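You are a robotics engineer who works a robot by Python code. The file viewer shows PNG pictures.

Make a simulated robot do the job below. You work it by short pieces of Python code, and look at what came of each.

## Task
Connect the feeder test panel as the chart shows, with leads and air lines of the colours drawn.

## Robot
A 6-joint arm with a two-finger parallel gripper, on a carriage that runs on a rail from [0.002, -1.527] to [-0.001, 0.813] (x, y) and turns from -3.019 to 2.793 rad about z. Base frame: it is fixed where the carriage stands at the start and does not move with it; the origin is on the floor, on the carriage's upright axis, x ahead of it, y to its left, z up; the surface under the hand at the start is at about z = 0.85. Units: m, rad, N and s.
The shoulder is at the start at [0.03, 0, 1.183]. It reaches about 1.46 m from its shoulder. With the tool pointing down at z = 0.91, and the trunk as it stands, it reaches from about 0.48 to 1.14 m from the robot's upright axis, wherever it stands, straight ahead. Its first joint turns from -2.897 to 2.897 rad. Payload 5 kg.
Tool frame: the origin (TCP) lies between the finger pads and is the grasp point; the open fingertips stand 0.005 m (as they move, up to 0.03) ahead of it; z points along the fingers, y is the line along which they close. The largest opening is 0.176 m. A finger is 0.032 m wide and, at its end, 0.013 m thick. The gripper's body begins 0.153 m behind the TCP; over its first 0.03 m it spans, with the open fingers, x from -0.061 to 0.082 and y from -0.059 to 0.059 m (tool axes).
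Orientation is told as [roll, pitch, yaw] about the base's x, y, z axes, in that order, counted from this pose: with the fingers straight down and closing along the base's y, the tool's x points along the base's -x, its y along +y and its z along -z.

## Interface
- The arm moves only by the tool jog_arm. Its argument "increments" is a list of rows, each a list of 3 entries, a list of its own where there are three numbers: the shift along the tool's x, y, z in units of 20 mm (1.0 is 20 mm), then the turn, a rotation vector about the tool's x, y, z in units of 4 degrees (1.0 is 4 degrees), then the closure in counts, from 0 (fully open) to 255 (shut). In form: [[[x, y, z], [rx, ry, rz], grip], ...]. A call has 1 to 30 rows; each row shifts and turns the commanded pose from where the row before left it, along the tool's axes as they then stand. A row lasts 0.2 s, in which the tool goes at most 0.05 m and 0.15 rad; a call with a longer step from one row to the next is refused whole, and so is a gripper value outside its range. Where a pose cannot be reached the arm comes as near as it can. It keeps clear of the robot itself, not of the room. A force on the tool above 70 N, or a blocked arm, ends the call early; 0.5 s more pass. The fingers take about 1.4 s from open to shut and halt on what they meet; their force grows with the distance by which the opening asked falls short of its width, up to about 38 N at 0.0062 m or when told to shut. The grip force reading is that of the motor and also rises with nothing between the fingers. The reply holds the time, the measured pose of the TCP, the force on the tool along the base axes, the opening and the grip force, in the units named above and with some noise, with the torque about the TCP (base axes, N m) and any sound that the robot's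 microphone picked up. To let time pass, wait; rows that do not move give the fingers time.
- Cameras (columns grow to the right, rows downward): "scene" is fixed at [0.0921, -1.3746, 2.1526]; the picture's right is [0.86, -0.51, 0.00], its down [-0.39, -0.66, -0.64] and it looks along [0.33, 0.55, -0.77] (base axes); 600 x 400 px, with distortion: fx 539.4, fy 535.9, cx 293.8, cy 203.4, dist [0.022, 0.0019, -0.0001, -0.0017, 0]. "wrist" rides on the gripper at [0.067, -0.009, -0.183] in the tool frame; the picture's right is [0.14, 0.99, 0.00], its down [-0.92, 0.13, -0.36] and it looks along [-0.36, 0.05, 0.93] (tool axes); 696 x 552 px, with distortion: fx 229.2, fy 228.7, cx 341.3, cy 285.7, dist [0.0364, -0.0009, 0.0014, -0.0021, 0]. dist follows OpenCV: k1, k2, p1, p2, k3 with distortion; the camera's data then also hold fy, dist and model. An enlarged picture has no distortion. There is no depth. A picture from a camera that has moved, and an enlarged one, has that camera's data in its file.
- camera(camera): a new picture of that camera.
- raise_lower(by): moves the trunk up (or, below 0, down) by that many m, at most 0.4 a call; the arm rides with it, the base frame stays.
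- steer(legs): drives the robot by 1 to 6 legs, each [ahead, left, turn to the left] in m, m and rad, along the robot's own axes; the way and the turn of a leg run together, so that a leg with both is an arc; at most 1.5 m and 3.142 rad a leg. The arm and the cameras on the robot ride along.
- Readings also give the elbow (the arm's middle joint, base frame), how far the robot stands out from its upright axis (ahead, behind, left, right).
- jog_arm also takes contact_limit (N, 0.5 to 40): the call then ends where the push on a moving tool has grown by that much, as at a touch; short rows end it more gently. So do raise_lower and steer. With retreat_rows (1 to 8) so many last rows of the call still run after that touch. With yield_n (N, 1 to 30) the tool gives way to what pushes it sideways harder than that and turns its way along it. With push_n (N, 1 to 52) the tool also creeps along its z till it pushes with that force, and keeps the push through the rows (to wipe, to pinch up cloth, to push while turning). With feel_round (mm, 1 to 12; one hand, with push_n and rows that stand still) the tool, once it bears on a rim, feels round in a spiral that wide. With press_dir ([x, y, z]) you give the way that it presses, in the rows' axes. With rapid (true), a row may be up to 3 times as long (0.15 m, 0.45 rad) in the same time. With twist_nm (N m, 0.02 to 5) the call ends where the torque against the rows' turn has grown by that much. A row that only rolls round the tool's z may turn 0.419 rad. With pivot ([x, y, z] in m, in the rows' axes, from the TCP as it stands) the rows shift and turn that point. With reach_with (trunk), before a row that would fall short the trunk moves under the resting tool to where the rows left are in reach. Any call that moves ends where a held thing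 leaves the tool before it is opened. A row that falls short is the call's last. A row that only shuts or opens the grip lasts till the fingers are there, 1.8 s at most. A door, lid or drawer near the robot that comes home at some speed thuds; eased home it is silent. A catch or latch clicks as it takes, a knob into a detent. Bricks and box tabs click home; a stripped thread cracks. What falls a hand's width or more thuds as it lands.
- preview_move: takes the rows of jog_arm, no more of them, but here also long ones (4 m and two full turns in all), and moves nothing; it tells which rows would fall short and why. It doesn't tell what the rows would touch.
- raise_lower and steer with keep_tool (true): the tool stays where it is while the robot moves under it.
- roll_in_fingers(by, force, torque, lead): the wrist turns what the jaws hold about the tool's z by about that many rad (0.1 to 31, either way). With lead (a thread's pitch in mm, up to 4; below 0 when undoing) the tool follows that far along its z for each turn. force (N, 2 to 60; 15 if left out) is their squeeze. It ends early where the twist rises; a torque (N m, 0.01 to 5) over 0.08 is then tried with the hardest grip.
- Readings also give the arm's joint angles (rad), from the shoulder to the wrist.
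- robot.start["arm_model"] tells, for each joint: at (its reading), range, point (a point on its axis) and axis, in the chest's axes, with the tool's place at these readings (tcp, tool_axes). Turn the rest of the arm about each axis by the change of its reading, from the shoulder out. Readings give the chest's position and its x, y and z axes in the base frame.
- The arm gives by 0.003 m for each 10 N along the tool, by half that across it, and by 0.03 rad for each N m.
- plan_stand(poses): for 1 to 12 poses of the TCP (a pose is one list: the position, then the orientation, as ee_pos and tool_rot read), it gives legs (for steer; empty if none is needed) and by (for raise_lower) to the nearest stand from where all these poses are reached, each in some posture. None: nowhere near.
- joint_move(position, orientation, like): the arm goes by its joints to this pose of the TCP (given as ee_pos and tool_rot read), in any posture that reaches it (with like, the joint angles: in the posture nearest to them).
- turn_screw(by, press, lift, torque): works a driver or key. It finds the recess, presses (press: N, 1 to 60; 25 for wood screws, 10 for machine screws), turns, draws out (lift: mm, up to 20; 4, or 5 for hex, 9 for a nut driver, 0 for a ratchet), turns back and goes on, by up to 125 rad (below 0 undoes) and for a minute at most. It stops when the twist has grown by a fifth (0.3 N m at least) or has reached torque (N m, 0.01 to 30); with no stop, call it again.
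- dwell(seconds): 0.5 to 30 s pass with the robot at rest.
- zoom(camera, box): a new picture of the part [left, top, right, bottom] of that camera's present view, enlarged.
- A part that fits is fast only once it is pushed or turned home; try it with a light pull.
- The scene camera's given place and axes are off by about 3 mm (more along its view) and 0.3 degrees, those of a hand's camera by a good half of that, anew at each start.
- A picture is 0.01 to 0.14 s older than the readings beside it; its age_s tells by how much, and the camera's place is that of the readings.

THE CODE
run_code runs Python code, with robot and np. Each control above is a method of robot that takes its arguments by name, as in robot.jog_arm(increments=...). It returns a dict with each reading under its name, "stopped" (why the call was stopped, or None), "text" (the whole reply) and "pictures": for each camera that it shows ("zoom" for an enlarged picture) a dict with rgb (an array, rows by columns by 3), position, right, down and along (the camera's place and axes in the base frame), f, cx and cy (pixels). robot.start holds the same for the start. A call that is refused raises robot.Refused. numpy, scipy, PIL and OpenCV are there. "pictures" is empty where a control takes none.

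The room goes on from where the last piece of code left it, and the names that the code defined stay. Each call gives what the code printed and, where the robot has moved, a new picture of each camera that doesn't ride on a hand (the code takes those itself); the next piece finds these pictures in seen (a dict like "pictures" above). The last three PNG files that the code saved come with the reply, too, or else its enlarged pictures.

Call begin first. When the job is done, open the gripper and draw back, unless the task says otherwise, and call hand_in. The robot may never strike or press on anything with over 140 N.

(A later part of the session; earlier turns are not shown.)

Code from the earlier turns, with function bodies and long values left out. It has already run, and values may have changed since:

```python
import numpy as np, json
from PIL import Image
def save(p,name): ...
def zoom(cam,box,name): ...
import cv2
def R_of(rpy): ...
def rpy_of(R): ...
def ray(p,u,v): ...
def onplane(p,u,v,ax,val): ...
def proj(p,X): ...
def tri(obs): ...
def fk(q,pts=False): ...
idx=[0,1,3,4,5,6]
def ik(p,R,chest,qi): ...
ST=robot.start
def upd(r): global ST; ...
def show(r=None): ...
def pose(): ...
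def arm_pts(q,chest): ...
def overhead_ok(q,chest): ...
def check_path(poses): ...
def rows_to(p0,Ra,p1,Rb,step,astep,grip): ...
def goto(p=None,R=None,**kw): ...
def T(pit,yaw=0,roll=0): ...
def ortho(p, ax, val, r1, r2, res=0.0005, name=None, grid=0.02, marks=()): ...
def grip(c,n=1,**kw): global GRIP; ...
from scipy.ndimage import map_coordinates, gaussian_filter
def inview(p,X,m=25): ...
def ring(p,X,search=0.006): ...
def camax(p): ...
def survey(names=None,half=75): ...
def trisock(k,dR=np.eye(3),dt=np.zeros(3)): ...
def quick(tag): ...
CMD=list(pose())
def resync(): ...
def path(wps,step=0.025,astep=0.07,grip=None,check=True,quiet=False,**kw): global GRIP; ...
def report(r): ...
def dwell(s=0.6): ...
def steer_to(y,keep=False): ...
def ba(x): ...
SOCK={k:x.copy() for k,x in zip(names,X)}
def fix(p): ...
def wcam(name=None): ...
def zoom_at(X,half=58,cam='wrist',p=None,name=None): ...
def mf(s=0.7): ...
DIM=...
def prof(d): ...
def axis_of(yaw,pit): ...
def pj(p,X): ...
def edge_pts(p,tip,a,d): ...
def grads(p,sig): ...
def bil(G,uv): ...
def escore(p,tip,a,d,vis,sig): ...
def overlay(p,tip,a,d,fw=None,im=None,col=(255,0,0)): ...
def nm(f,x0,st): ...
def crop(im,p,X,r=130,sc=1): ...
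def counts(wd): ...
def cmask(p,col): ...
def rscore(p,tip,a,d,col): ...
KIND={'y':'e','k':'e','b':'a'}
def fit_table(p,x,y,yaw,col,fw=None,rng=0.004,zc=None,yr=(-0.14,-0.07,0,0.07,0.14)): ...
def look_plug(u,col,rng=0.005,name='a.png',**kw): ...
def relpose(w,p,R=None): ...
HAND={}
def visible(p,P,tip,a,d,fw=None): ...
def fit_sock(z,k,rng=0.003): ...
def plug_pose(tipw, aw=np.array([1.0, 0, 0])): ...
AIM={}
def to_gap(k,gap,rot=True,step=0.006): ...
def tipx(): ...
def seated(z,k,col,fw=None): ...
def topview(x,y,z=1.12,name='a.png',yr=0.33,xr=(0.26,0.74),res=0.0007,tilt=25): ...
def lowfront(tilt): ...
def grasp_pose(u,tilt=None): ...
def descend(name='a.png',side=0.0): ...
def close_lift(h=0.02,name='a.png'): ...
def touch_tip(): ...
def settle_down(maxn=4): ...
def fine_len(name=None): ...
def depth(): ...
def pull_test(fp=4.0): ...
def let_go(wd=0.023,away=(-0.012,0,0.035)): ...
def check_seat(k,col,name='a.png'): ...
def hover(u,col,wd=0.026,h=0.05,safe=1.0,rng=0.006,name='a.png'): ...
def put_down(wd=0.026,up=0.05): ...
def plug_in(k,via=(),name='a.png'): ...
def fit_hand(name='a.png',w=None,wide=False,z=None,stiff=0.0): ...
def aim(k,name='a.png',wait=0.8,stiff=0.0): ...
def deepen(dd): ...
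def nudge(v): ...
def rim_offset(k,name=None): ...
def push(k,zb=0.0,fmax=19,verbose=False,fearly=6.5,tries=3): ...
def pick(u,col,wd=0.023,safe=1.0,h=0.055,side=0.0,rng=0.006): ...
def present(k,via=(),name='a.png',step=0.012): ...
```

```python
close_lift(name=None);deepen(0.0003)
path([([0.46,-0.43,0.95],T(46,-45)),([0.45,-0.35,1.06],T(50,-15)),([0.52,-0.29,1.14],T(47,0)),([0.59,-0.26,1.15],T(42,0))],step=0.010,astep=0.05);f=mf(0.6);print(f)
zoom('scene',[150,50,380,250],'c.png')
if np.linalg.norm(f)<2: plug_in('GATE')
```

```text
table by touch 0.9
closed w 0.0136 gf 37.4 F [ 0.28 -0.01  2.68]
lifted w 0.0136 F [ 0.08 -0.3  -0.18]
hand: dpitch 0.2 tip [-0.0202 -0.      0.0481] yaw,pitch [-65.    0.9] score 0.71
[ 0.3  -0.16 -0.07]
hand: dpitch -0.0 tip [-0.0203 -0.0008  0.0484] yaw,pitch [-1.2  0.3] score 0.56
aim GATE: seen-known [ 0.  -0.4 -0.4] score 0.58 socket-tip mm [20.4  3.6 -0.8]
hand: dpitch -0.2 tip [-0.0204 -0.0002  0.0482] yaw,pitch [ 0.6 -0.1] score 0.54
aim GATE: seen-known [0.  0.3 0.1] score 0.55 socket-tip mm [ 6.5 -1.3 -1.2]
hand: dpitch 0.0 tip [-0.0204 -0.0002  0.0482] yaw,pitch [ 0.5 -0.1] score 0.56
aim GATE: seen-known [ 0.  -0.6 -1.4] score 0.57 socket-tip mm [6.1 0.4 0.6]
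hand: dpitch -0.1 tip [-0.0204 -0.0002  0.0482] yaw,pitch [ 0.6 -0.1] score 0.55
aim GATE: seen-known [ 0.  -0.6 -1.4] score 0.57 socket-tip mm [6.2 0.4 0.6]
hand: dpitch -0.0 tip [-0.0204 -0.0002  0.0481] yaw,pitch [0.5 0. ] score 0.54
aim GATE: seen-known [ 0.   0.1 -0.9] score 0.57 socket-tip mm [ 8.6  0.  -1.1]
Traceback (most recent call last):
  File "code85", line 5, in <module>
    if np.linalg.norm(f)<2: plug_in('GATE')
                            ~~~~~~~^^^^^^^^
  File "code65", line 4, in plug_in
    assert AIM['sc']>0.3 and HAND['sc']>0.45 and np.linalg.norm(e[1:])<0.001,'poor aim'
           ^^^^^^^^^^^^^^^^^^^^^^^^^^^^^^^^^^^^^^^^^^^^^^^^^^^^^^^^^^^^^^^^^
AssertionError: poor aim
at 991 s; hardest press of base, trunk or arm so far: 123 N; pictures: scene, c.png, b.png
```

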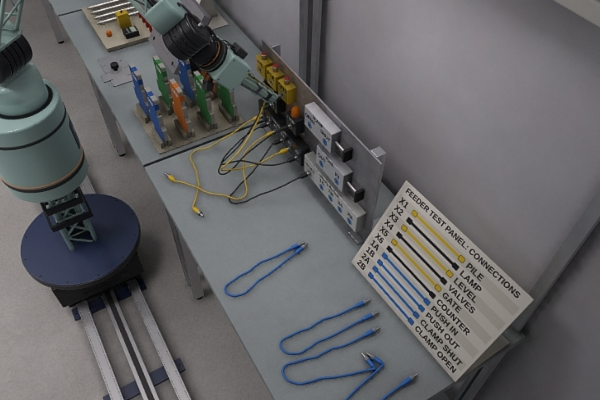

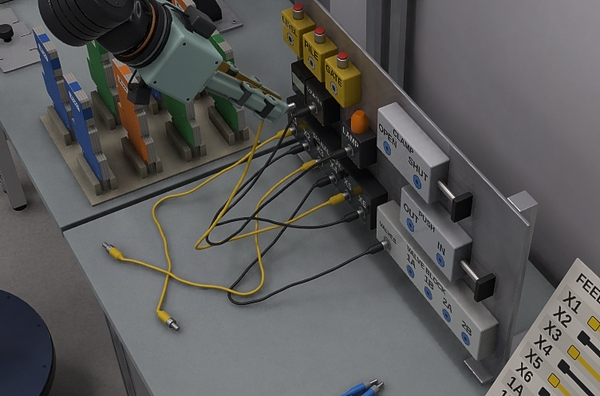

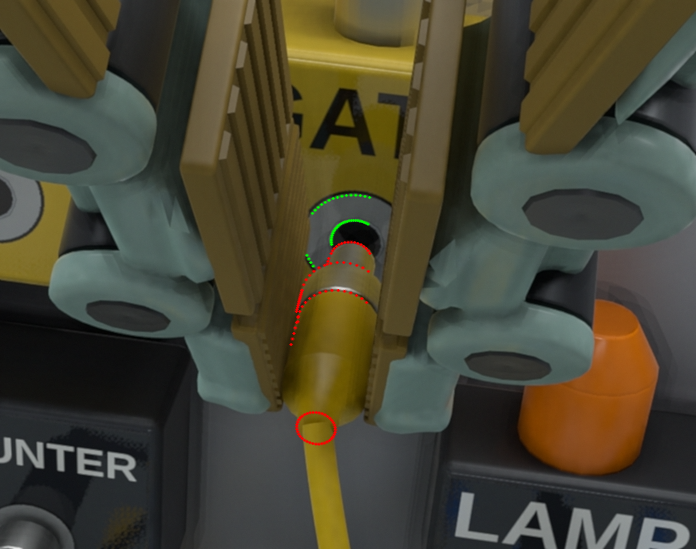

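```python
def present(k,via=(),name='a.png',step=0.012):
    p,R=plug_pose(SOCK[k]-[0.022,0,0])
    path([(v,R) for v in via]+[(p-[0.02,0,0],R),(p,R)],step=step,astep=0.05)
    aim(k,name);assert AIM['sc']>0.3 and np.linalg.norm(AIM['e'][1:])<0.006 and HAND['sc']>0.45,'poor first aim'
    to_gap(k,0.006);G=[0.006]
    for i in range(5):
        e=aim(k,name,stiff=10).copy()
        if abs(e[0]-G[-1])>0.0002 or len(G)==1: G.append(e[0])
        v=AIM['Y']-AIM['w']['position'];g=np.mean(G);e=e+v/v[0]*(g-e[0]);AIM['e']=e
        if np.linalg.norm(e[1:])<0.0006 or i==4: break
        goto(CMD[0]+[0,e[1],e[2]],check=False)
    print('final offset',(e*1000).round(1));return e
AIM['e']=np.array([0.0067,0,0])
if push('GATE') and pull_test(): let_go();check_seat('GATE','y')
```

```text
[11.3 -0.8  1.7] F[-8.6  0.2 -1.5] 
[14.1 -2.2  0.6] F[-11.3  -0.   -1.8] 
[14.6  0.4  0.6] F[-12.5  -0.   -1.8] 
[14.2 -2.   1.9] F[-16.    0.1  -0.9] 
pull: [14.3  0.   1.9] F[-1.7 -2.5 -2.5] | [13.6  0.1  1.8] F[ 1.8 -1.8 -2.6] | [13.1  0.3  1.9] F[ 6.6 -3.7 -2.8] HOLDS
released [-0.19 -0.25  0.41] [-0.24  0.12 -0.11]
seat GATE [ 0.0137 -0.0004  0.0059  0.0026] 0.68
at 1016 s; hardest press of base, trunk or arm so far: 123 N; pictures: scene, a.png
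```

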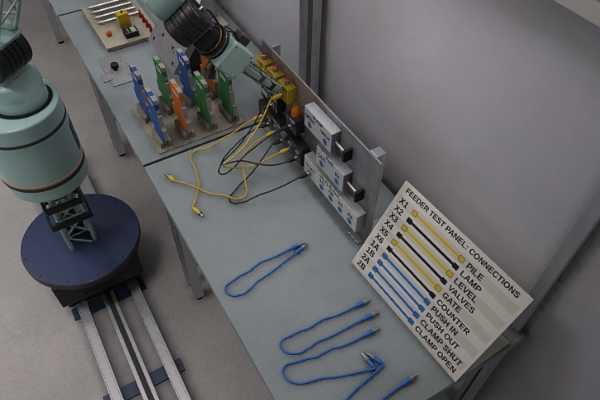

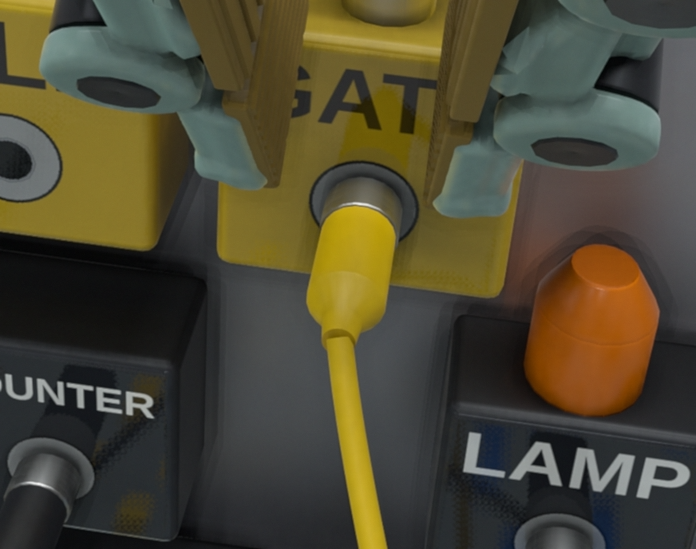

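```python
goto([0.56,-0.27,1.20],T(45));goto([0.46,-0.27,1.14],T(46))
p,R=grasp_pose([0.35,-0.157,np.radians(105)])
for ry in (0.28,0.2,0.1,0.05,0.0):
    q=np.array(ST['joint angles']);ch=np.array([0,ry,1.177]);out=[]
    for yw in (0,20,40,60,80,95,105,115):
        q,e=ik(p+[0,0,0.12*(yw<105)],T(40,yw),ch,q)
        if yw>=95: out.append((yw,q[idx].round(2).tolist(),round(e,4)))
    print(ry,out)
w=topview(0.50,-0.27,1.16,'a.png',tilt=15,yr=0.27,xr=(0.28,0.74),res=0.0007)
```

```text
0.28 [(95, [1.1, 0.72, 1.88, -2.86, -1.22, 0.2], np.float64(0.006)), (105, [1.08, 0.88, 1.88, -2.86, -1.06, 0.05], np.float64(0.0305)), (115, [1.06, 0.88, 1.89, -2.86, -1.04, -0.08], np.float64(0.062))]
0.2 [(95, [1.04, 0.66, 2.04, -2.83, -1.11, 0.21], np.float64(0.0)), (105, [1.0, 0.84, 2.02, -2.86, -0.96, 0.08], np.float64(0.0103)), (115, [0.98, 0.84, 2.03, -2.86, -0.95, -0.04], np.float64(0.0413))]
0.1 [(95, [0.96, 0.6, 2.23, -2.74, -0.99, 0.19], np.float64(0.0)), (105, [0.9, 0.8, 2.2, -2.79, -0.83, 0.08], np.float64(0.0)), (115, [0.85, 0.81, 2.18, -2.86, -0.85, 0.03], np.float64(0.0094))]
0.05 [(95, [0.9, 0.57, 2.31, -2.68, -0.93, 0.18], np.float64(0.0)), (105, [0.85, 0.79, 2.28, -2.71, -0.76, 0.05], np.float64(0.0)), (115, [0.79, 0.79, 2.25, -2.83, -0.79, 0.05], np.float64(0.0))]
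0.0 [(95, [0.84, 0.55, 2.39, -2.61, -0.87, 0.16], np.float64(0.0)), (105, [0.78, 0.78, 2.36, -2.62, -0.7, 0.0], np.float64(0.0)), (115, [0.72, 0.78, 2.32, -2.74, -0.73, 0.02], np.float64(0.0))]
at 1022 s; hardest press of base, trunk or arm so far: 123 N; pictures: scene, a.png
```

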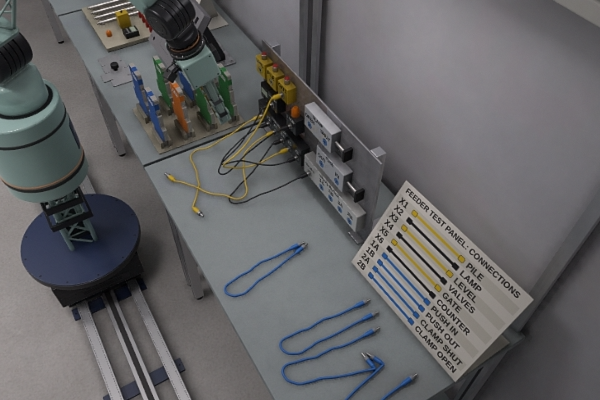

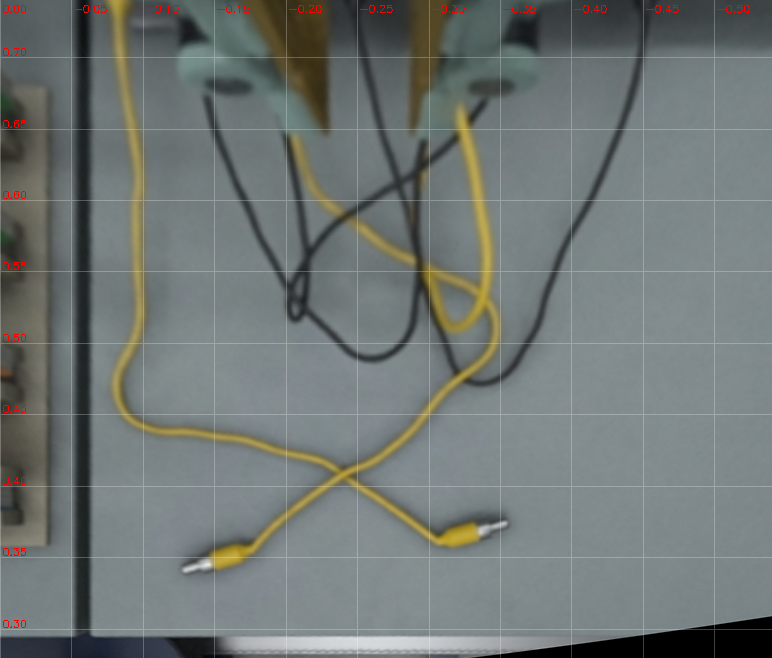

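```python
goto([0.57,-0.40,1.17],T(45));steer_to(0.05,keep=True)
Wc=np.array([0.36,-0.40]);wps=[]
for yw in (20,40,60,80,103): wps.append((np.r_[Wc+0.225*axis_of(np.radians(yw),0)[:2]+np.array([0.035,0])*yw/103,1.17-0.10*max(0,yw-60)/43],T(44,yw)))
path(wps);show()
pick([0.351,-0.158,np.radians(105)],'y',safe=1.0)
```

```text
robot [0.0001, 0.0529, 0.022] tcp [0.571, -0.3963, 1.1706]
t 1035.1 p [0.3444, -0.1801, 1.07] rot [-0.004, -0.77, 1.796] F [0.1, -1.1, 0.7] w 0.0226 gf 0.1 q [0.922, 0.508, 0.0, 2.22, -2.801, -1.152, 0.188] stop None
q [0.873, 0.696, 0.0, 2.274, -2.747, -0.86, 0.099]
plug [ 0.3481 -0.1557  1.8678  0.016 ] score 0.666 region 1.0
plug [ 0.3491 -0.1561  1.8669  0.0118] score 0.647 region 1.0
down [0.3538, -0.1688, 0.8816] F [ 0.27 -0.3   0.73] touch True
  deeper [0.3534, -0.1687, 0.8815] [ 1.72 -0.51  2.88]
plug [ 0.3475 -0.1539  1.858   0.0268] score 0.65 region 1.0
lengthwise error mm -0.2
at 1045 s; hardest press of base, trunk or arm so far: 123 N; pictures: scene, b.png, a.png
```

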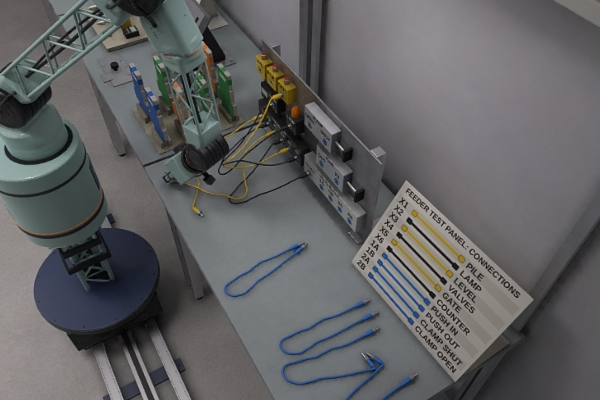

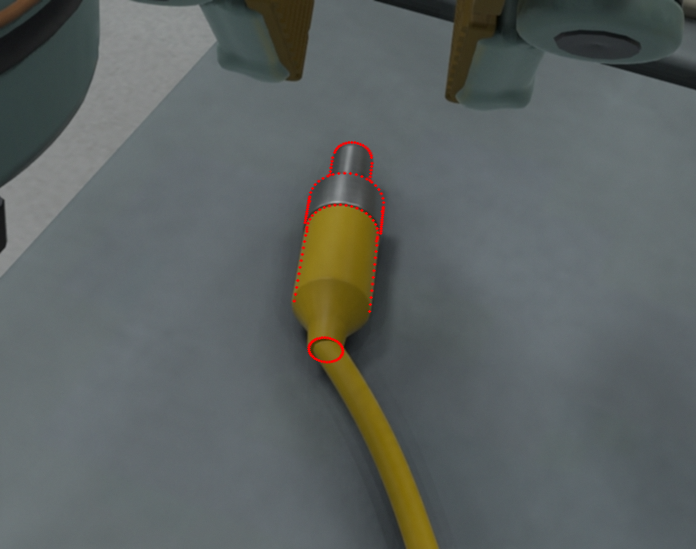

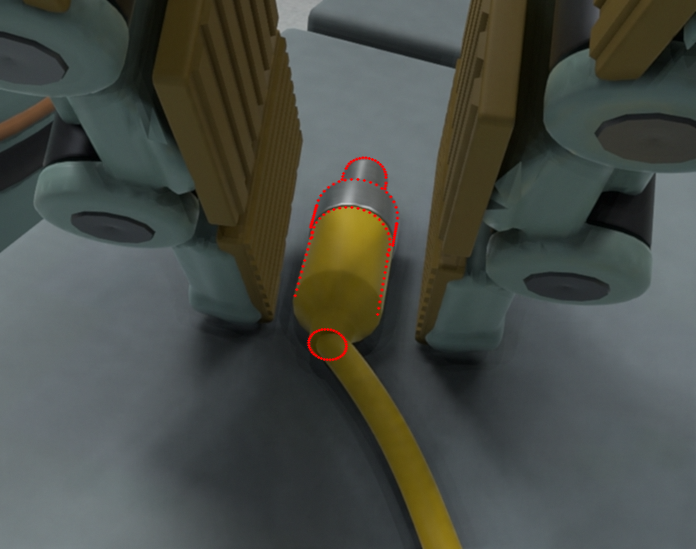

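```python
close_lift(name=None);deepen(0.0003)
path([([0.37,-0.16,0.95],T(42,95)),([0.42,-0.15,1.0],T(44,65))],step=0.010,astep=0.05)
steer_to(0.32,keep=True)
path([([0.47,-0.12,1.05],T(45,30)),([0.53,-0.115,1.11],T(44,5))],step=0.010,astep=0.05,contact_limit=4);f=mf(0.6);print(f)
path([([0.59,-0.116,1.15],T(42,0))],step=0.008,astep=0.05,contact_limit=4);f=mf(0.6);print(f)
zoom('scene',[150,40,380,240],'a.png');wcam('b.png');
```

```text
table by touch 2.9
closed w 0.0137 gf 37.3 F [-0.74 -0.5   1.45]
lifted w 0.0137 F [ 0.05  0.18 -0.19]
hand: dpitch 1.3 tip [-0.0206 -0.0005  0.0479] yaw,pitch [106.2   0.2] score 0.66
robot [0.0002, 0.3238, 0.028] tcp [0.4205, -0.1439, 0.9996]
[ 0.08  0.12 -0.38]
[ 0.11  0.27 -0.4 ]
at 1070 s; hardest press of base, trunk or arm so far: 123 N; pictures: scene, a.png, b.png
```

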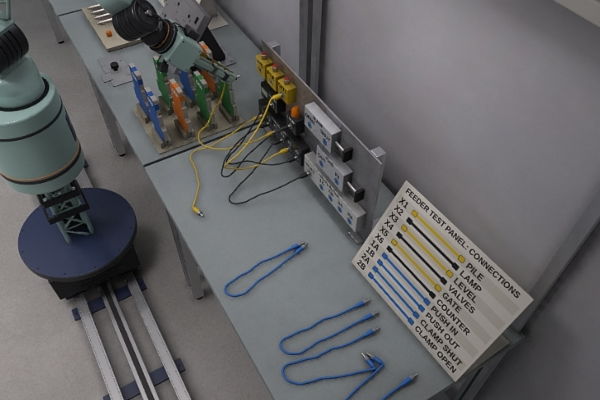

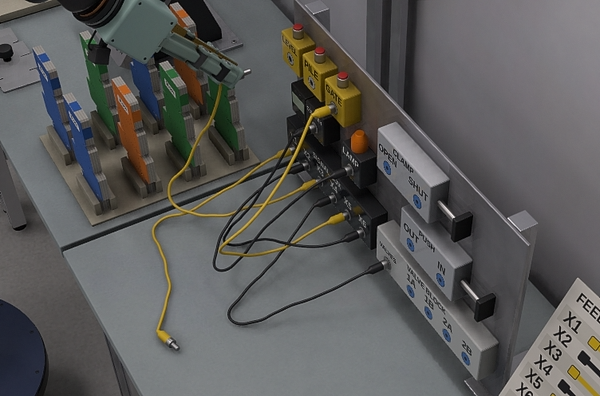

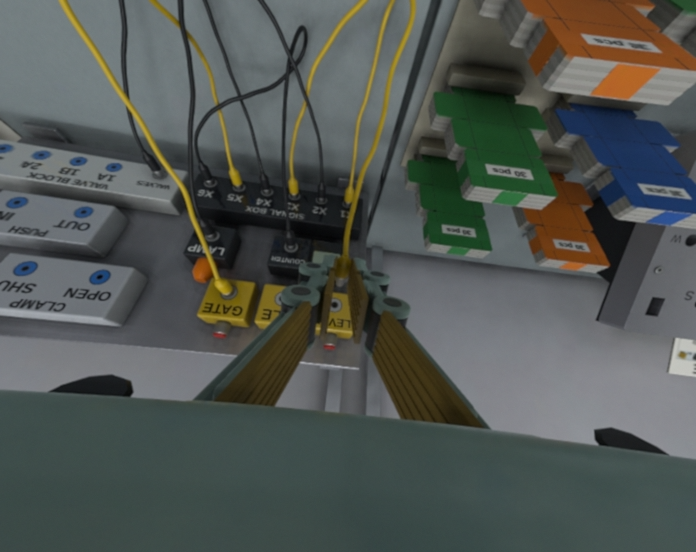

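```python
plug_in('LEVEL')
```

```text
hand: dpitch -0.2 tip [-0.0208  0.0001  0.048 ] yaw,pitch [0.7 0.4] score 0.62
aim LEVEL: seen-known [ 0.   0.4 -0.1] score 0.59 socket-tip mm [21.  -1.7 -2.7]
hand: dpitch -0.2 tip [-0.0209 -0.0001  0.0478] yaw,pitch [0.  0.1] score 0.64
aim LEVEL: seen-known [ 0.  -1.   0.5] score 0.59 socket-tip mm [6.1 0.2 0.2]
final offset [6.1 0.2 0.2]
[-0.5  0.8 -2.8] F[-2.3  0.3 -0.2]  | [-1.4  0.3 -2.7] F[-6.   0.2  0.2]  | [-1.2  0.2 -2.7] F[-11.9   0.9   0.2] 
  on rim: hole-tip mm [ 0.  -0.1  1.8] score 0.56
[12.5  0.6 -0.6] F[-7.7  1.4  0. ] 
[14.8 -0.9  0.8] F[-11.2   2.8  -3.3] 
[15.4 -0.8  0.9] F[-12.3   3.2  -3.7] 
[14.9 -0.4  0.8] F[-17.    2.6  -3.3] 
pull: [13.   1.2  0.7] F[ 2.1  1.3 -0.8] | [12.5  1.1  2.7] F[ 3.4  1.3 -1.4] | [13.2  0.7  1.2] F[ 4.6  2.5 -0.3] HOLDS
released [ 0.01 -0.14 -0.45] [-0.09  0.02  0.13]
seat LEVEL [0.013  0.     0.022  0.0037] 0.66
at 1104 s; hardest press of base, trunk or arm so far: 123 N; pictures: scene, b.png, c.png, a.png
```

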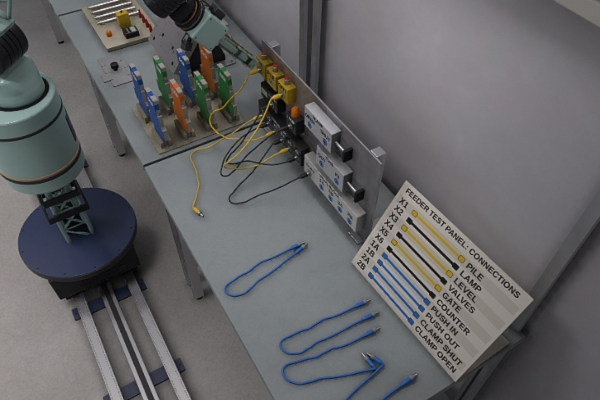

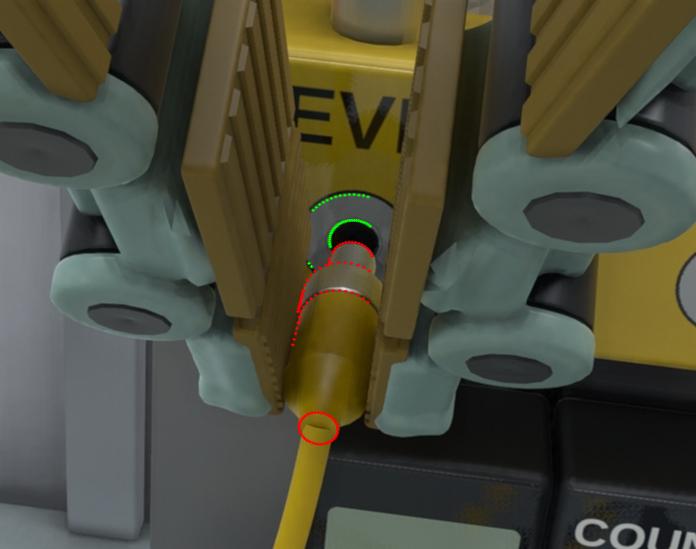

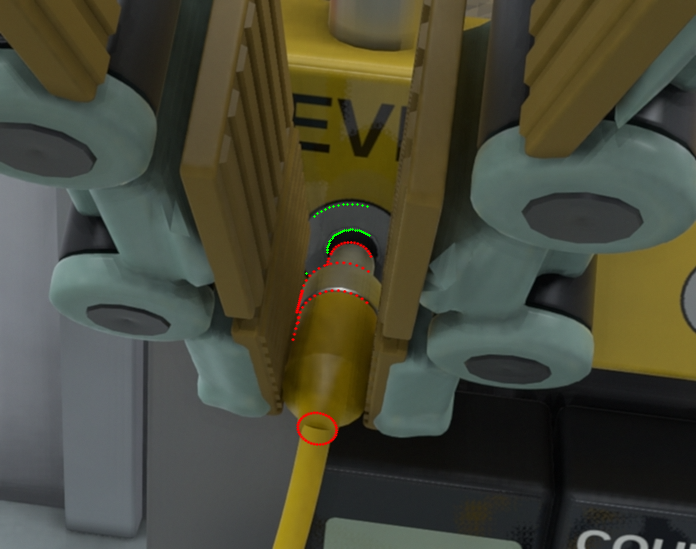

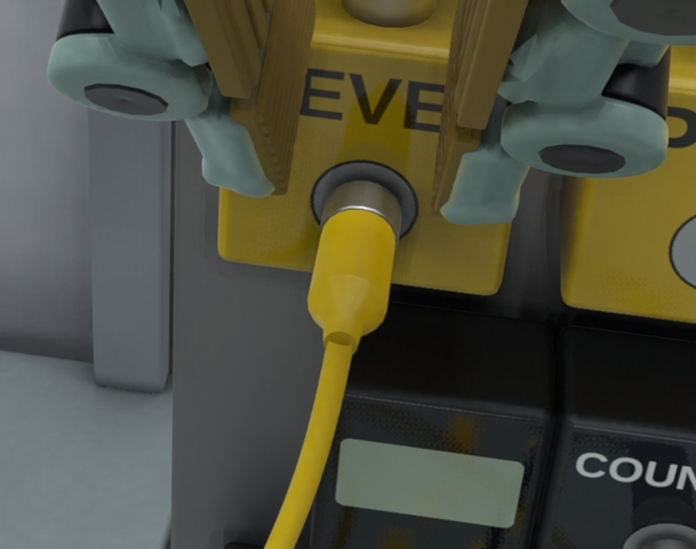

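```python
goto([0.56,-0.16,1.21],T(45));goto([0.46,-0.28,1.14],T(47,-25))
pick([0.366,-0.323,np.radians(-77)],'y',safe=1.04)
```

```text
q [1.009, 0.667, 0.0, 2.41, 0.389, -0.637, -0.037]
plug [ 0.3651 -0.3233 -1.3088  0.0145] score 0.664 region 1.0
plug [ 0.3644 -0.324  -1.3088  0.0155] score 0.69 region 1.0
down [0.3614, -0.31, 0.8826] F [0.06 0.08 0.29] touch True
  deeper [0.3614, -0.31, 0.8825] [-0.21  0.07  2.67]
plug [ 0.3644 -0.3275 -1.308   0.0292] score 0.675 region 1.0
lengthwise error mm -0.4
at 1120 s; hardest press of base, trunk or arm so far: 123 N; pictures: scene, b.png, a.png
```

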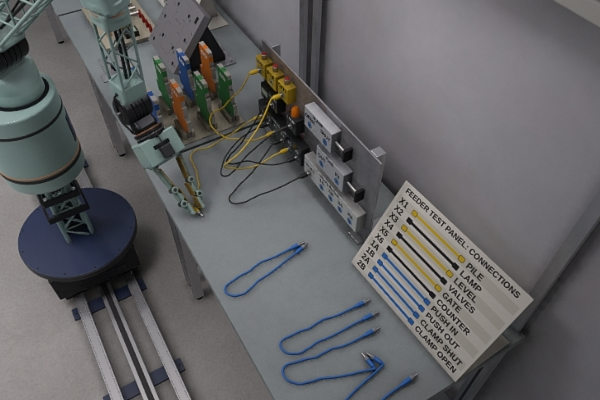

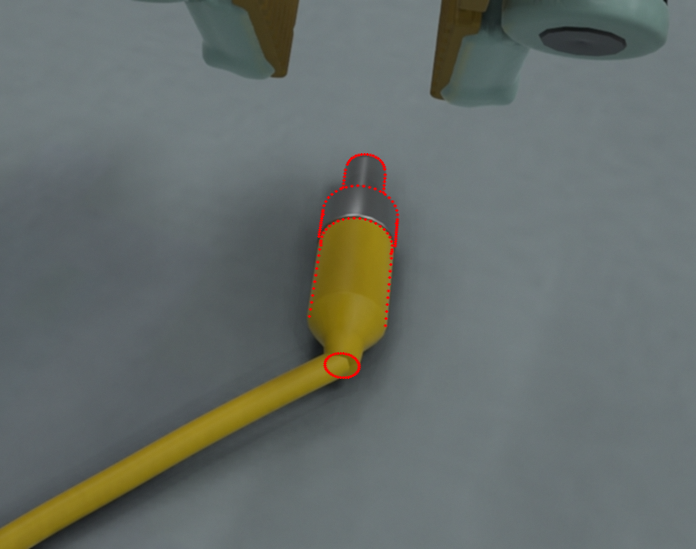

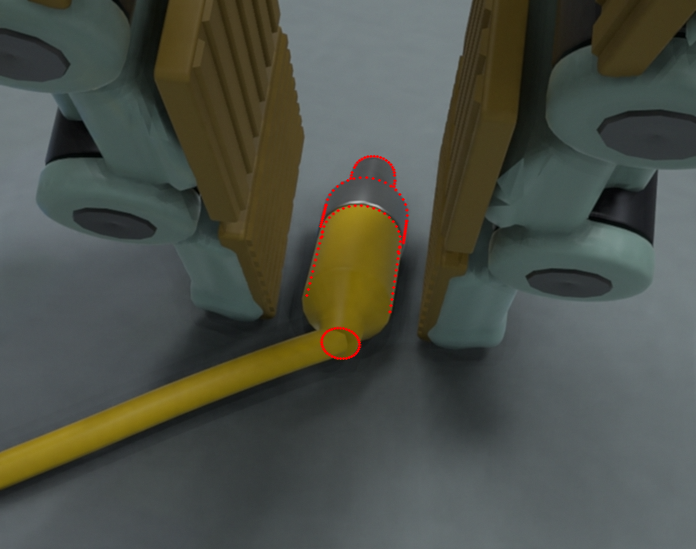

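```python
close_lift(name=None);deepen(0.0005)
path([([0.39,-0.28,0.96],T(43,-55)),([0.44,-0.22,1.06],T(46,-25)),([0.52,-0.19,1.14],T(45,0)),([0.585,-0.186,1.15],T(42,0))],step=0.010,astep=0.05);f=mf(0.6);print(f)
zoom('scene',[150,40,380,240],'a.png');wcam('b.png');
```

```text
table by touch 2.7
closed w 0.0141 gf 37.2 F [ 0.18 -0.06  0.04]
lifted w 0.0141 F [ 0.21  0.08 -0.5 ]
hand: dpitch 1.1 tip [-0.02   -0.0005  0.0477] yaw,pitch [-75.8   0.5] score 0.66
[ 0.06 -0.03 -0.2 ]
at 1133 s; hardest press of base, trunk or arm so far: 123 N; pictures: scene, a.png, b.png
```

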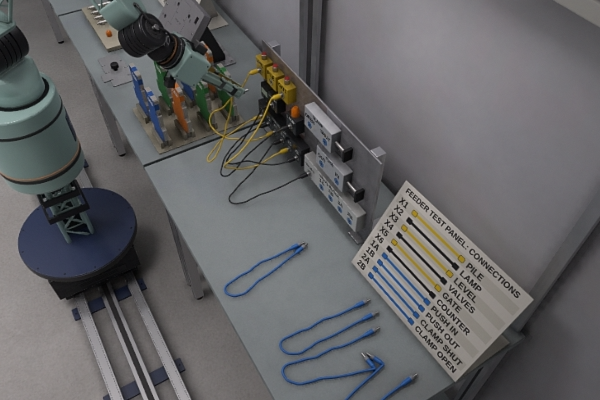

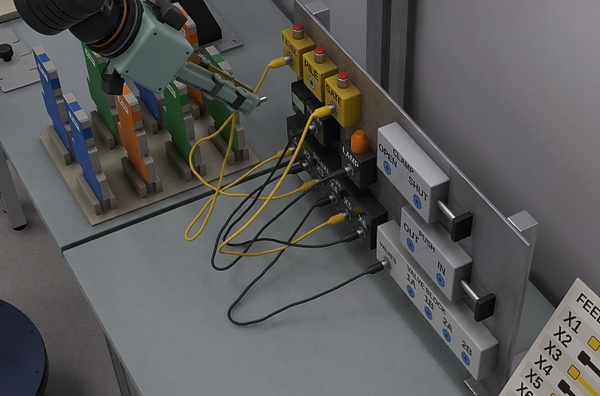

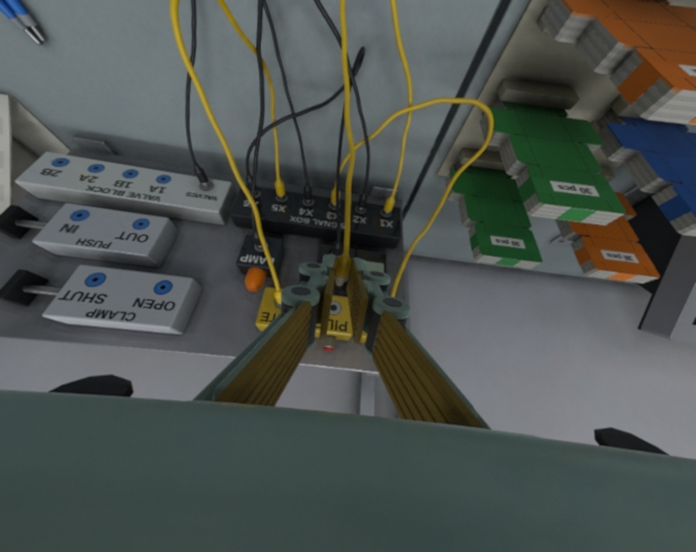

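```python
plug_in('PILE')
```

```text
hand: dpitch -0.1 tip [-0.0202 -0.0005  0.0481] yaw,pitch [0.3 0.4] score 0.54
aim PILE: seen-known [ 0.  -0.1  0.1] score 0.56 socket-tip mm [22.8 -0.7  1. ]
hand: dpitch -0.1 tip [-0.0203 -0.0005  0.048 ] yaw,pitch [-0.3 -0.1] score 0.57
aim PILE: seen-known [0.  0.5 0.4] score 0.57 socket-tip mm [ 6.3  0.  -0.7]
final offset [ 6.2  0.  -0.6]
[13.3 -1.2  0.4] F[-7.8  1.  -1.6] 
[13.9 -1.2  1.1] F[-9.2  0.9 -2.6] 
[14.4  0.3 -0.2] F[-11.3  -1.1  -2.2] 
[14.5 -0.7  0.6] F[-17.3   0.8  -3.6] 
pull: [ 8.5 -0.8  0.1] F[ 2.5 -0.5 -2. ] | [ 7.4 -1.   0.8] F[ 2.4 -1.2 -2.4] | [ 4.8 -0.9  0.6] F[ 2.5 -0.2 -0.7] LOOSE
at 1163 s; hardest press of base, trunk or arm so far: 123 N; pictures: scene, b.png
```

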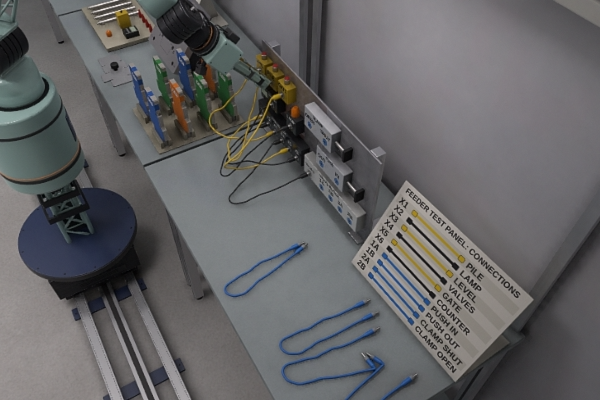

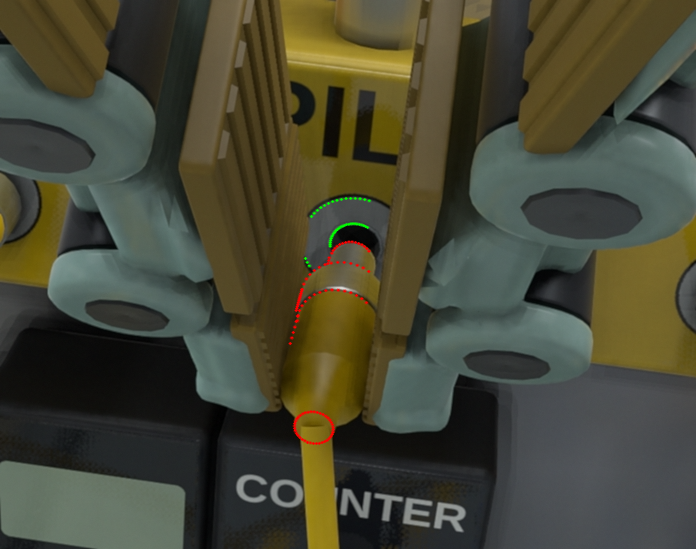

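```python
def push_home(fstop=-15,maxn=16,step=0.0015,verbose=True):
    log=[];snap=False
    for i in range(maxn):
        f,h=nudge([step,0,0]);d=depth();snap|=any('snap' in l or 'click' in l for l in h);log.append(f'{d[0]:.1f}/{f[0]:.1f}{h if h else ""}')
        if f[0]<fstop or np.linalg.norm(f[1:])>12: break
    if verbose: print('push depth/F:',' '.join(log))
    return snap,f,d
def pull_test(fp=3.3):
    log=[];ok=False;f=mf(0.5)
    for i in range(24):
        st=0.002 if f[0]<-9 else (0.0012 if f[0]<-3 else 0.0006)
        f,h=nudge([-st,0,0]);d=depth();log.append(f'{d[0]:.1f}/{f[0]:.1f}{h if h else ""}')
        if f[0]>fp: ok=d[0]>10.5;break
        if d[0]<9.5: break
    print('pull depth/F:',' '.join(log),'HOLDS' if ok else 'LOOSE');return ok
print(push_home());print(pull_test());fit_hand('a.png',stiff=10)
```

```text
push depth/F: 6.5/-1.5 7.1/-2.6 9.0/-3.3 10.1/-5.5 8.9/-6.5 10.5/-6.5 13.2/-6.3 15.0/-6.9 14.9/-10.2 14.9/-13.3 14.3/-18.2
(False, array([-18.17,   2.33,  -2.59]), array([14.2505, -0.4745,  1.6873]))
pull depth/F: 13.7/-14.4 14.2/-8.2 14.2/-5.2 13.9/-1.3 13.9/-0.7 13.0/2.5 13.0/1.7 12.2/3.7 HOLDS
True
hand: dpitch -0.5 tip [-0.0194 -0.0003  0.048 ] yaw,pitch [-0.1 -0.2] score 0.54
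at 1182 s; hardest press of base, trunk or arm so far: 123 N; pictures: scene, a.png
```

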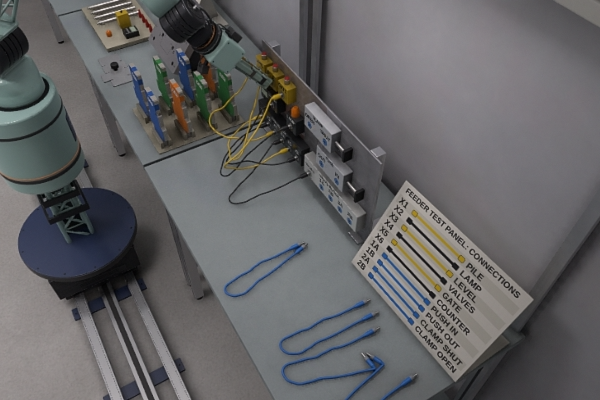

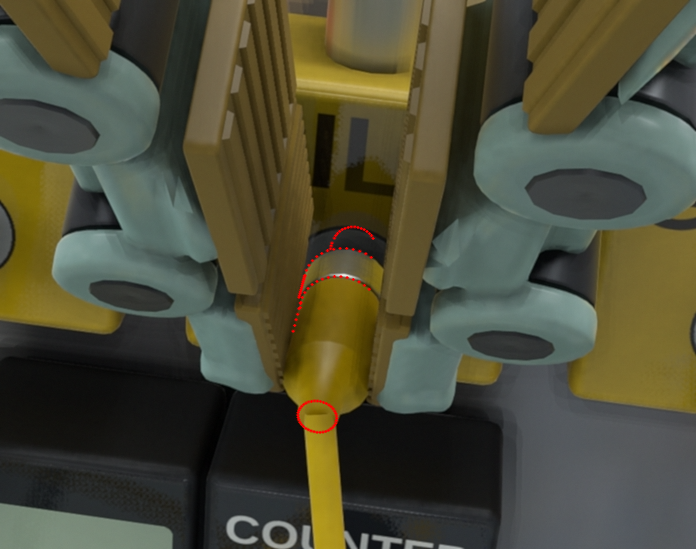

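```python
def img_depth(k,name=None):
    w=wcam();z=zoom_at(w['pt']+w['Rt']@(HAND['tip']-HAND['a']*0.012),half=58,p=w);d=DIM[KIND[HAND['col']]]
    g=gaussian_filter(z['rgb'].astype(float).mean(2),0.8)
    # profile along the image line over the top of the plug's axis
    ss=np.arange(-0.045,0.02,0.0001);P=SOCK[k]+np.stack([ss,0*ss,0*ss+d['rb']],1)
    t=z['pt']+z['Rt']@HAND['tip'];P[:,1]=t[1]+0.001
    uv=pj(z,P);pr=map_coordinates(g,[uv[:,1],uv[:,0]],order=1)
    return ss,pr,crop(z['rgb'],z,t-z['Rt']@HAND['a']*0.016,80,2)
ims=[];log=[]
sn,f,d=push_home(-12,verbose=True)
for i in range(22):
    if i: f,h=nudge([-(0.002 if f[0]<-7 else 0.0009),0,0]);d=depth()
    else: h=[]
    log.append(f'{d[0]:.1f}/{f[0]:.1f}{h if h else ""}')
    if f[0]>-4 or i==0:
        c=np.ascontiguousarray(img_depth('PILE')[2][:,80:240]);cv2.putText(c,f'{f[0]:.1f}N',(5,20),0,0.6,(255,0,0),2);ims.append(c)
    if f[0]>6 or d[0]<9: break
print(' '.join(log));Image.fromarray(np.hstack(ims[:1]+ims[1:][-8:])).save('a.png')
```

```text
push depth/F: 10.7/-2.2 12.3/-4.5 12.6/-6.8 14.9/-9.4 13.4/-12.2
13.4/-12.2 12.8/-7.9 12.7/-1.3 13.3/1.7 12.2/1.8 10.7/1.4 9.9/3.2 10.5/3.0 7.3/3.0
at 1195 s; hardest press of base, trunk or arm so far: 123 N; pictures: scene, a.png
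```

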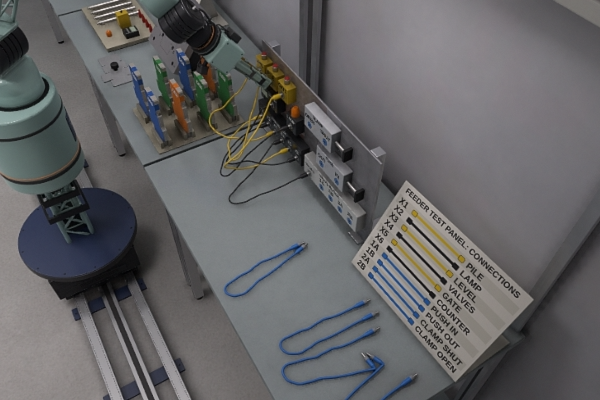

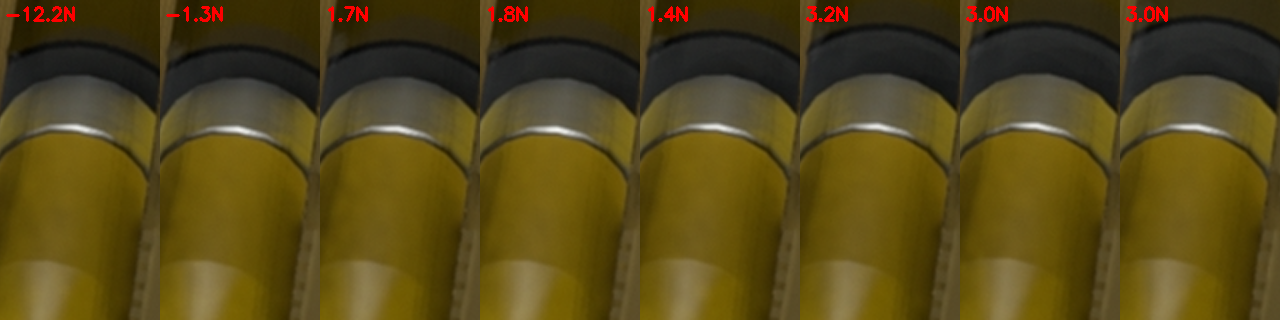

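```python
goto(CMD[0]-[0.028,0,0],step=0.003,check=False);print(mf())
e=present('PILE',name='b.png')
push('PILE',verbose=True)
```

```text
>> ['heard: pop']
[-0.08 -0.28 -0.36]
hand: dpitch 1.0 tip [-0.0188  0.0001  0.0485] yaw,pitch [ 0.6 -1.2] score 0.51
aim PILE: seen-known [ 0.  -0.7 -1. ] score 0.57 socket-tip mm [25.5 -0.3 -1.1]
hand: dpitch -0.1 tip [-0.0189 -0.0001  0.0484] yaw,pitch [-0.1  0.2] score 0.56
aim PILE: seen-known [ 0.  -0.9  0.4] score 0.57 socket-tip mm [ 3.7 -0.   1.3]
hand: dpitch -0.1 tip [-0.0189 -0.0001  0.0483] yaw,pitch [-0.1  0.2] score 0.57
aim PILE: seen-known [ 0.  -0.2 -0.4] score 0.58 socket-tip mm [ 5.2  0.2 -0.5]
final offset [ 5.   0.1 -0.4]
[-0.8  1.5  0.4] F[ 0.1 -0.3 -0.1] 
[-0.2  0.8  0. ] F[-0.4  0.3 -0.1] 
[1.1 0.9 0.7] F[-2.6 -0.6  0.9] 
[3.3 0.4 0.8] F[-1.1 -0.7  0.6] 
[ 3.9 -0.5  1.3] F[-2.9 -1.   1.9] 
[ 5.5 -0.9  1.7] F[-2.4 -0.3  1.9] 
[6.4 0.2 1. ] F[-2.9  0.4  2.1] 
[6.6 0.1 1. ] F[-5.4  0.   2.2] 
[9.  0.6 0.3] F[-8.1 -0.7  2.3] 
[7.9 0.1 0.7] F[-9.3 -1.6  2.5] 
[ 9.  -0.2 -0.5] F[-12.   -0.1   2.4] 
[12.9 -0.3  0.8] F[-8.5 -0.9  2.9] ['heard: snap']
[12.9  0.2  1.2] F[-9.2 -0.3  2.7] 
[13.5 -0.   0.7] F[-11.    0.4   3.1] 
[13.5 -0.1  0.6] F[-15.5  -0.2   3.9]
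at 1219 s; hardest press of base, trunk or arm so far: 123 N; pictures: scene, b.png
```

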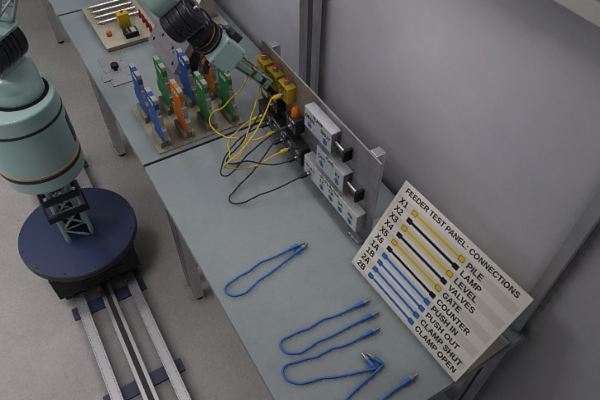

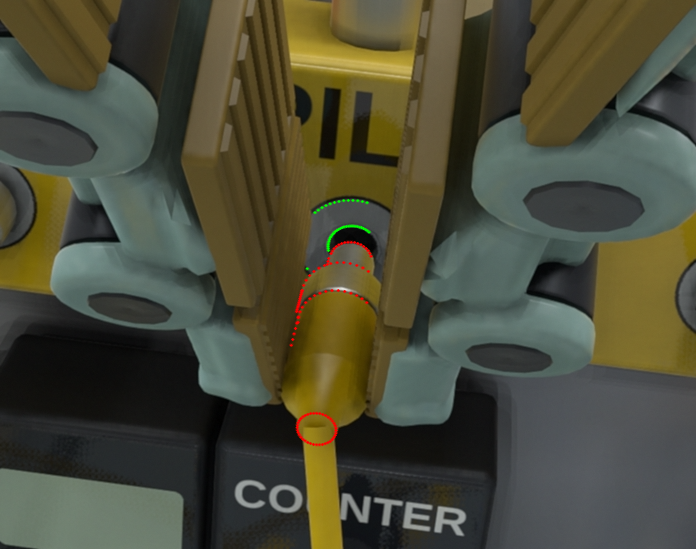

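```python
ims=[];log=[];f=mf(0.5);d=depth()
for i in range(22):
    if i: f,h=nudge([-(0.002 if f[0]<-7 else 0.0007),0,0]);d=depth()
    else: h=[]
    log.append(f'{d[0]:.1f}/{f[0]:.1f}{h if h else ""}')
    if f[0]>-3 or i==0:
        c=np.ascontiguousarray(img_depth('PILE')[2][:,80:240]);cv2.putText(c,f'{f[0]:.1f}N',(5,20),0,0.6,(255,0,0),2);ims.append(c)
    if f[0]>4.5 or d[0]<10.3: break
print(' '.join(log));Image.fromarray(np.hstack(ims[:1]+ims[1:][-8:])).save('a.png')
```

```text
13.5/-15.8 13.0/-10.1 13.2/-6.1 13.1/-5.9 13.9/-4.6 13.0/-3.3 13.4/-0.5 12.8/0.2 11.3/3.1 10.5/3.7 10.9/3.5 10.0/3.7
at 1229 s; hardest press of base, trunk or arm so far: 123 N; pictures: scene, a.png
```

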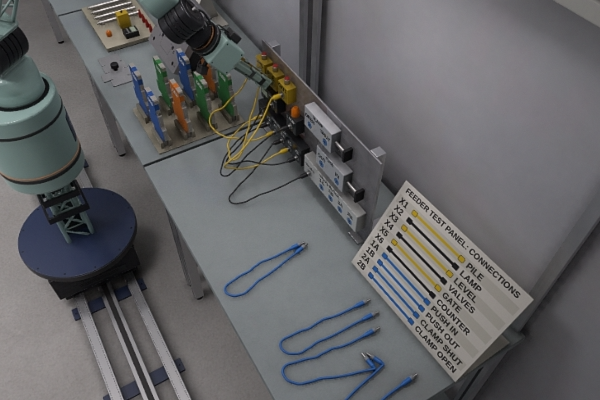

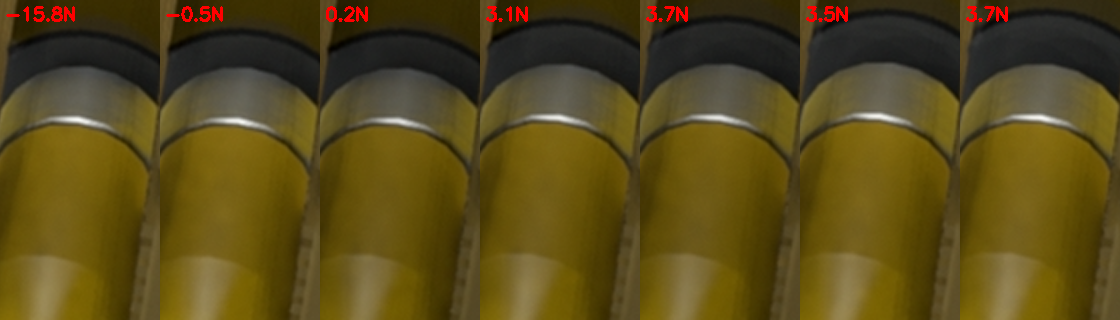

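```python
def relax():
    f=mf(0.5)
    for i in range(10):
        if f[0]>-2.5: break
        f,h=nudge([-(0.002 if f[0]<-9 else 0.0009),0,0])
        if h: print(h)
    return f
def let_go(wd=0.023,away=(-0.012,0,0.035)):
    f0=relax();r=grip(counts(wd));report(r);f=mf(0.5)
    goto(CMD[0]+away,step=0.008);f2=mf(0.6);print('released',f0,f,f2)
push_home(-16);let_go();check_seat('PILE','y',None)
# grazing look along the panel face, from the right
path([([0.56,-0.22,1.22],T(45)),([0.58,-0.40,1.20],T(48,20))]);steer_to(0.1,keep=True)
path([([0.62,-0.42,1.20],T(48,55))]);dwell(1);show()
w=wcam('a.png')
```

```text
push depth/F: 11.4/-2.1 12.4/-3.8 12.5/-4.4 12.4/-6.8 12.7/-8.3 13.6/-11.8 13.5/-15.1 13.8/-18.9
released [-1.99  1.    3.01] [-1.32 -0.03 -0.23] [ 0.02  0.17 -0.28]
seat PILE [ 0.0111  0.0008 -0.0056  0.0108] 0.7
robot [-0.0009, 0.1048, 0.027] tcp [0.5771, -0.3956, 1.2001]
t 1257.3 p [0.6197, -0.4194, 1.1997] rot [0.001, -0.84, 0.957] F [0.3, -0.4, 0.6] w 0.0229 gf 0.0 q [1.049, 0.679, 0.0, 1.499, -2.379, -1.429, 0.866] stop None
at 1257 s; hardest press of base, trunk or arm so far: 123 N; pictures: scene, a.png
```

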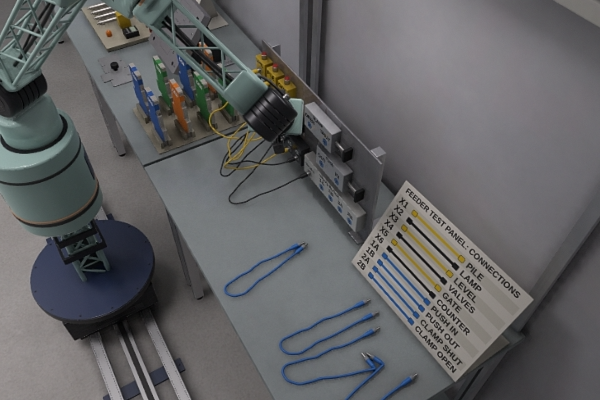

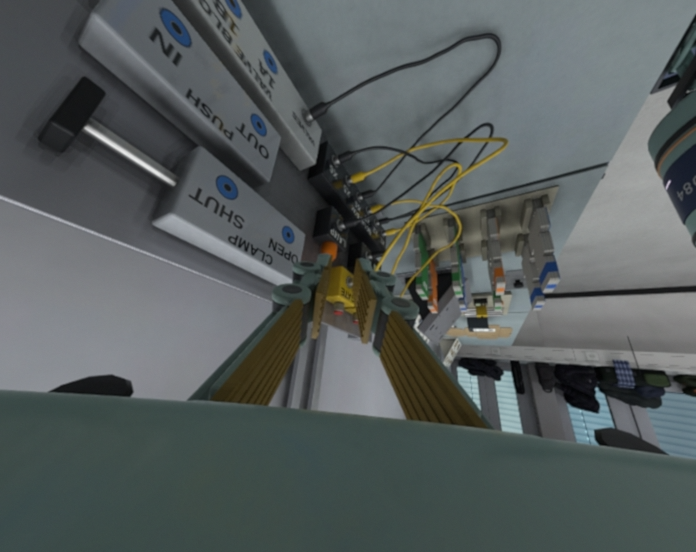

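```python
goto([0.62,-0.42,1.28],T(45,55));steer_to(-0.05,keep=True)
path([([0.675,-0.36,1.28],T(35,88))]);dwell(1);show();print(ST['elbow'])
def gap_sheet(keys,name='a.png',r=45,sc=3,cols=4):
    w=wcam();ims=[]
    for k in keys:
        X=SOCK[k]-[0.008,0,0]
        if not inview(w,X,10): print(k,'not in view');continue
        z=zoom_at(X,p=w)
        # rectify on the plane through the plug's axis that faces the camera
        v=z['position']-SOCK[k];v[0]=0;v/=np.linalg.norm(v);e=np.cross([1,0,0],v)
        xs=np.arange(-0.024,0.006,0.0001);es=np.arange(-0.012,0.012,0.0001);A,B=np.meshgrid(xs,es)
        uv=pj(z,SOCK[k]+A[...,None]*np.array([1.,0,0])+B[...,None]*e)
        im=cv2.remap(z['rgb'],uv[...,0].astype('f4'),uv[...,1].astype('f4'),cv2.INTER_CUBIC)
        im=np.clip(255*(im/255.)**0.7,0,255).astype('u1');cv2.putText(im,k,(5,20),0,0.6,(255,0,0),2);cv2.line(im,(240,0),(240,8),(0,255,0),1);ims.append(im)
    while len(ims)%cols: ims.append(np.zeros_like(ims[0]))
    Image.fromarray(np.vstack([np.hstack(ims[i:i+cols]) for i in range(0,len(ims),cols)])).save(name);return w
EK=['X1','X2','X3','X4','X5','X6','VALVES','COUNTER','LAMP','LEVEL','PILE','GATE']
w=gap_sheet(EK);save(w,'b.png');print(w['position'])
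```

```text
robot [0.0043, -0.0503, 0.027] tcp [0.6202, -0.4203, 1.2799]
t 1266.1 p [0.6755, -0.3607, 1.2793] rot [-0.006, -0.61, 1.532] F [-0.5, -0.5, 0.8] w 0.0229 gf 0.1 q [0.698, 0.529, 0.0, 1.487, -2.656, -1.52, 0.817] stop None
[0.3159, -0.2788, 1.7142]
[ 0.6786 -0.5219  1.3938]
at 1266 s; hardest press of base, trunk or arm so far: 123 N; pictures: scene, a.png, b.png
```

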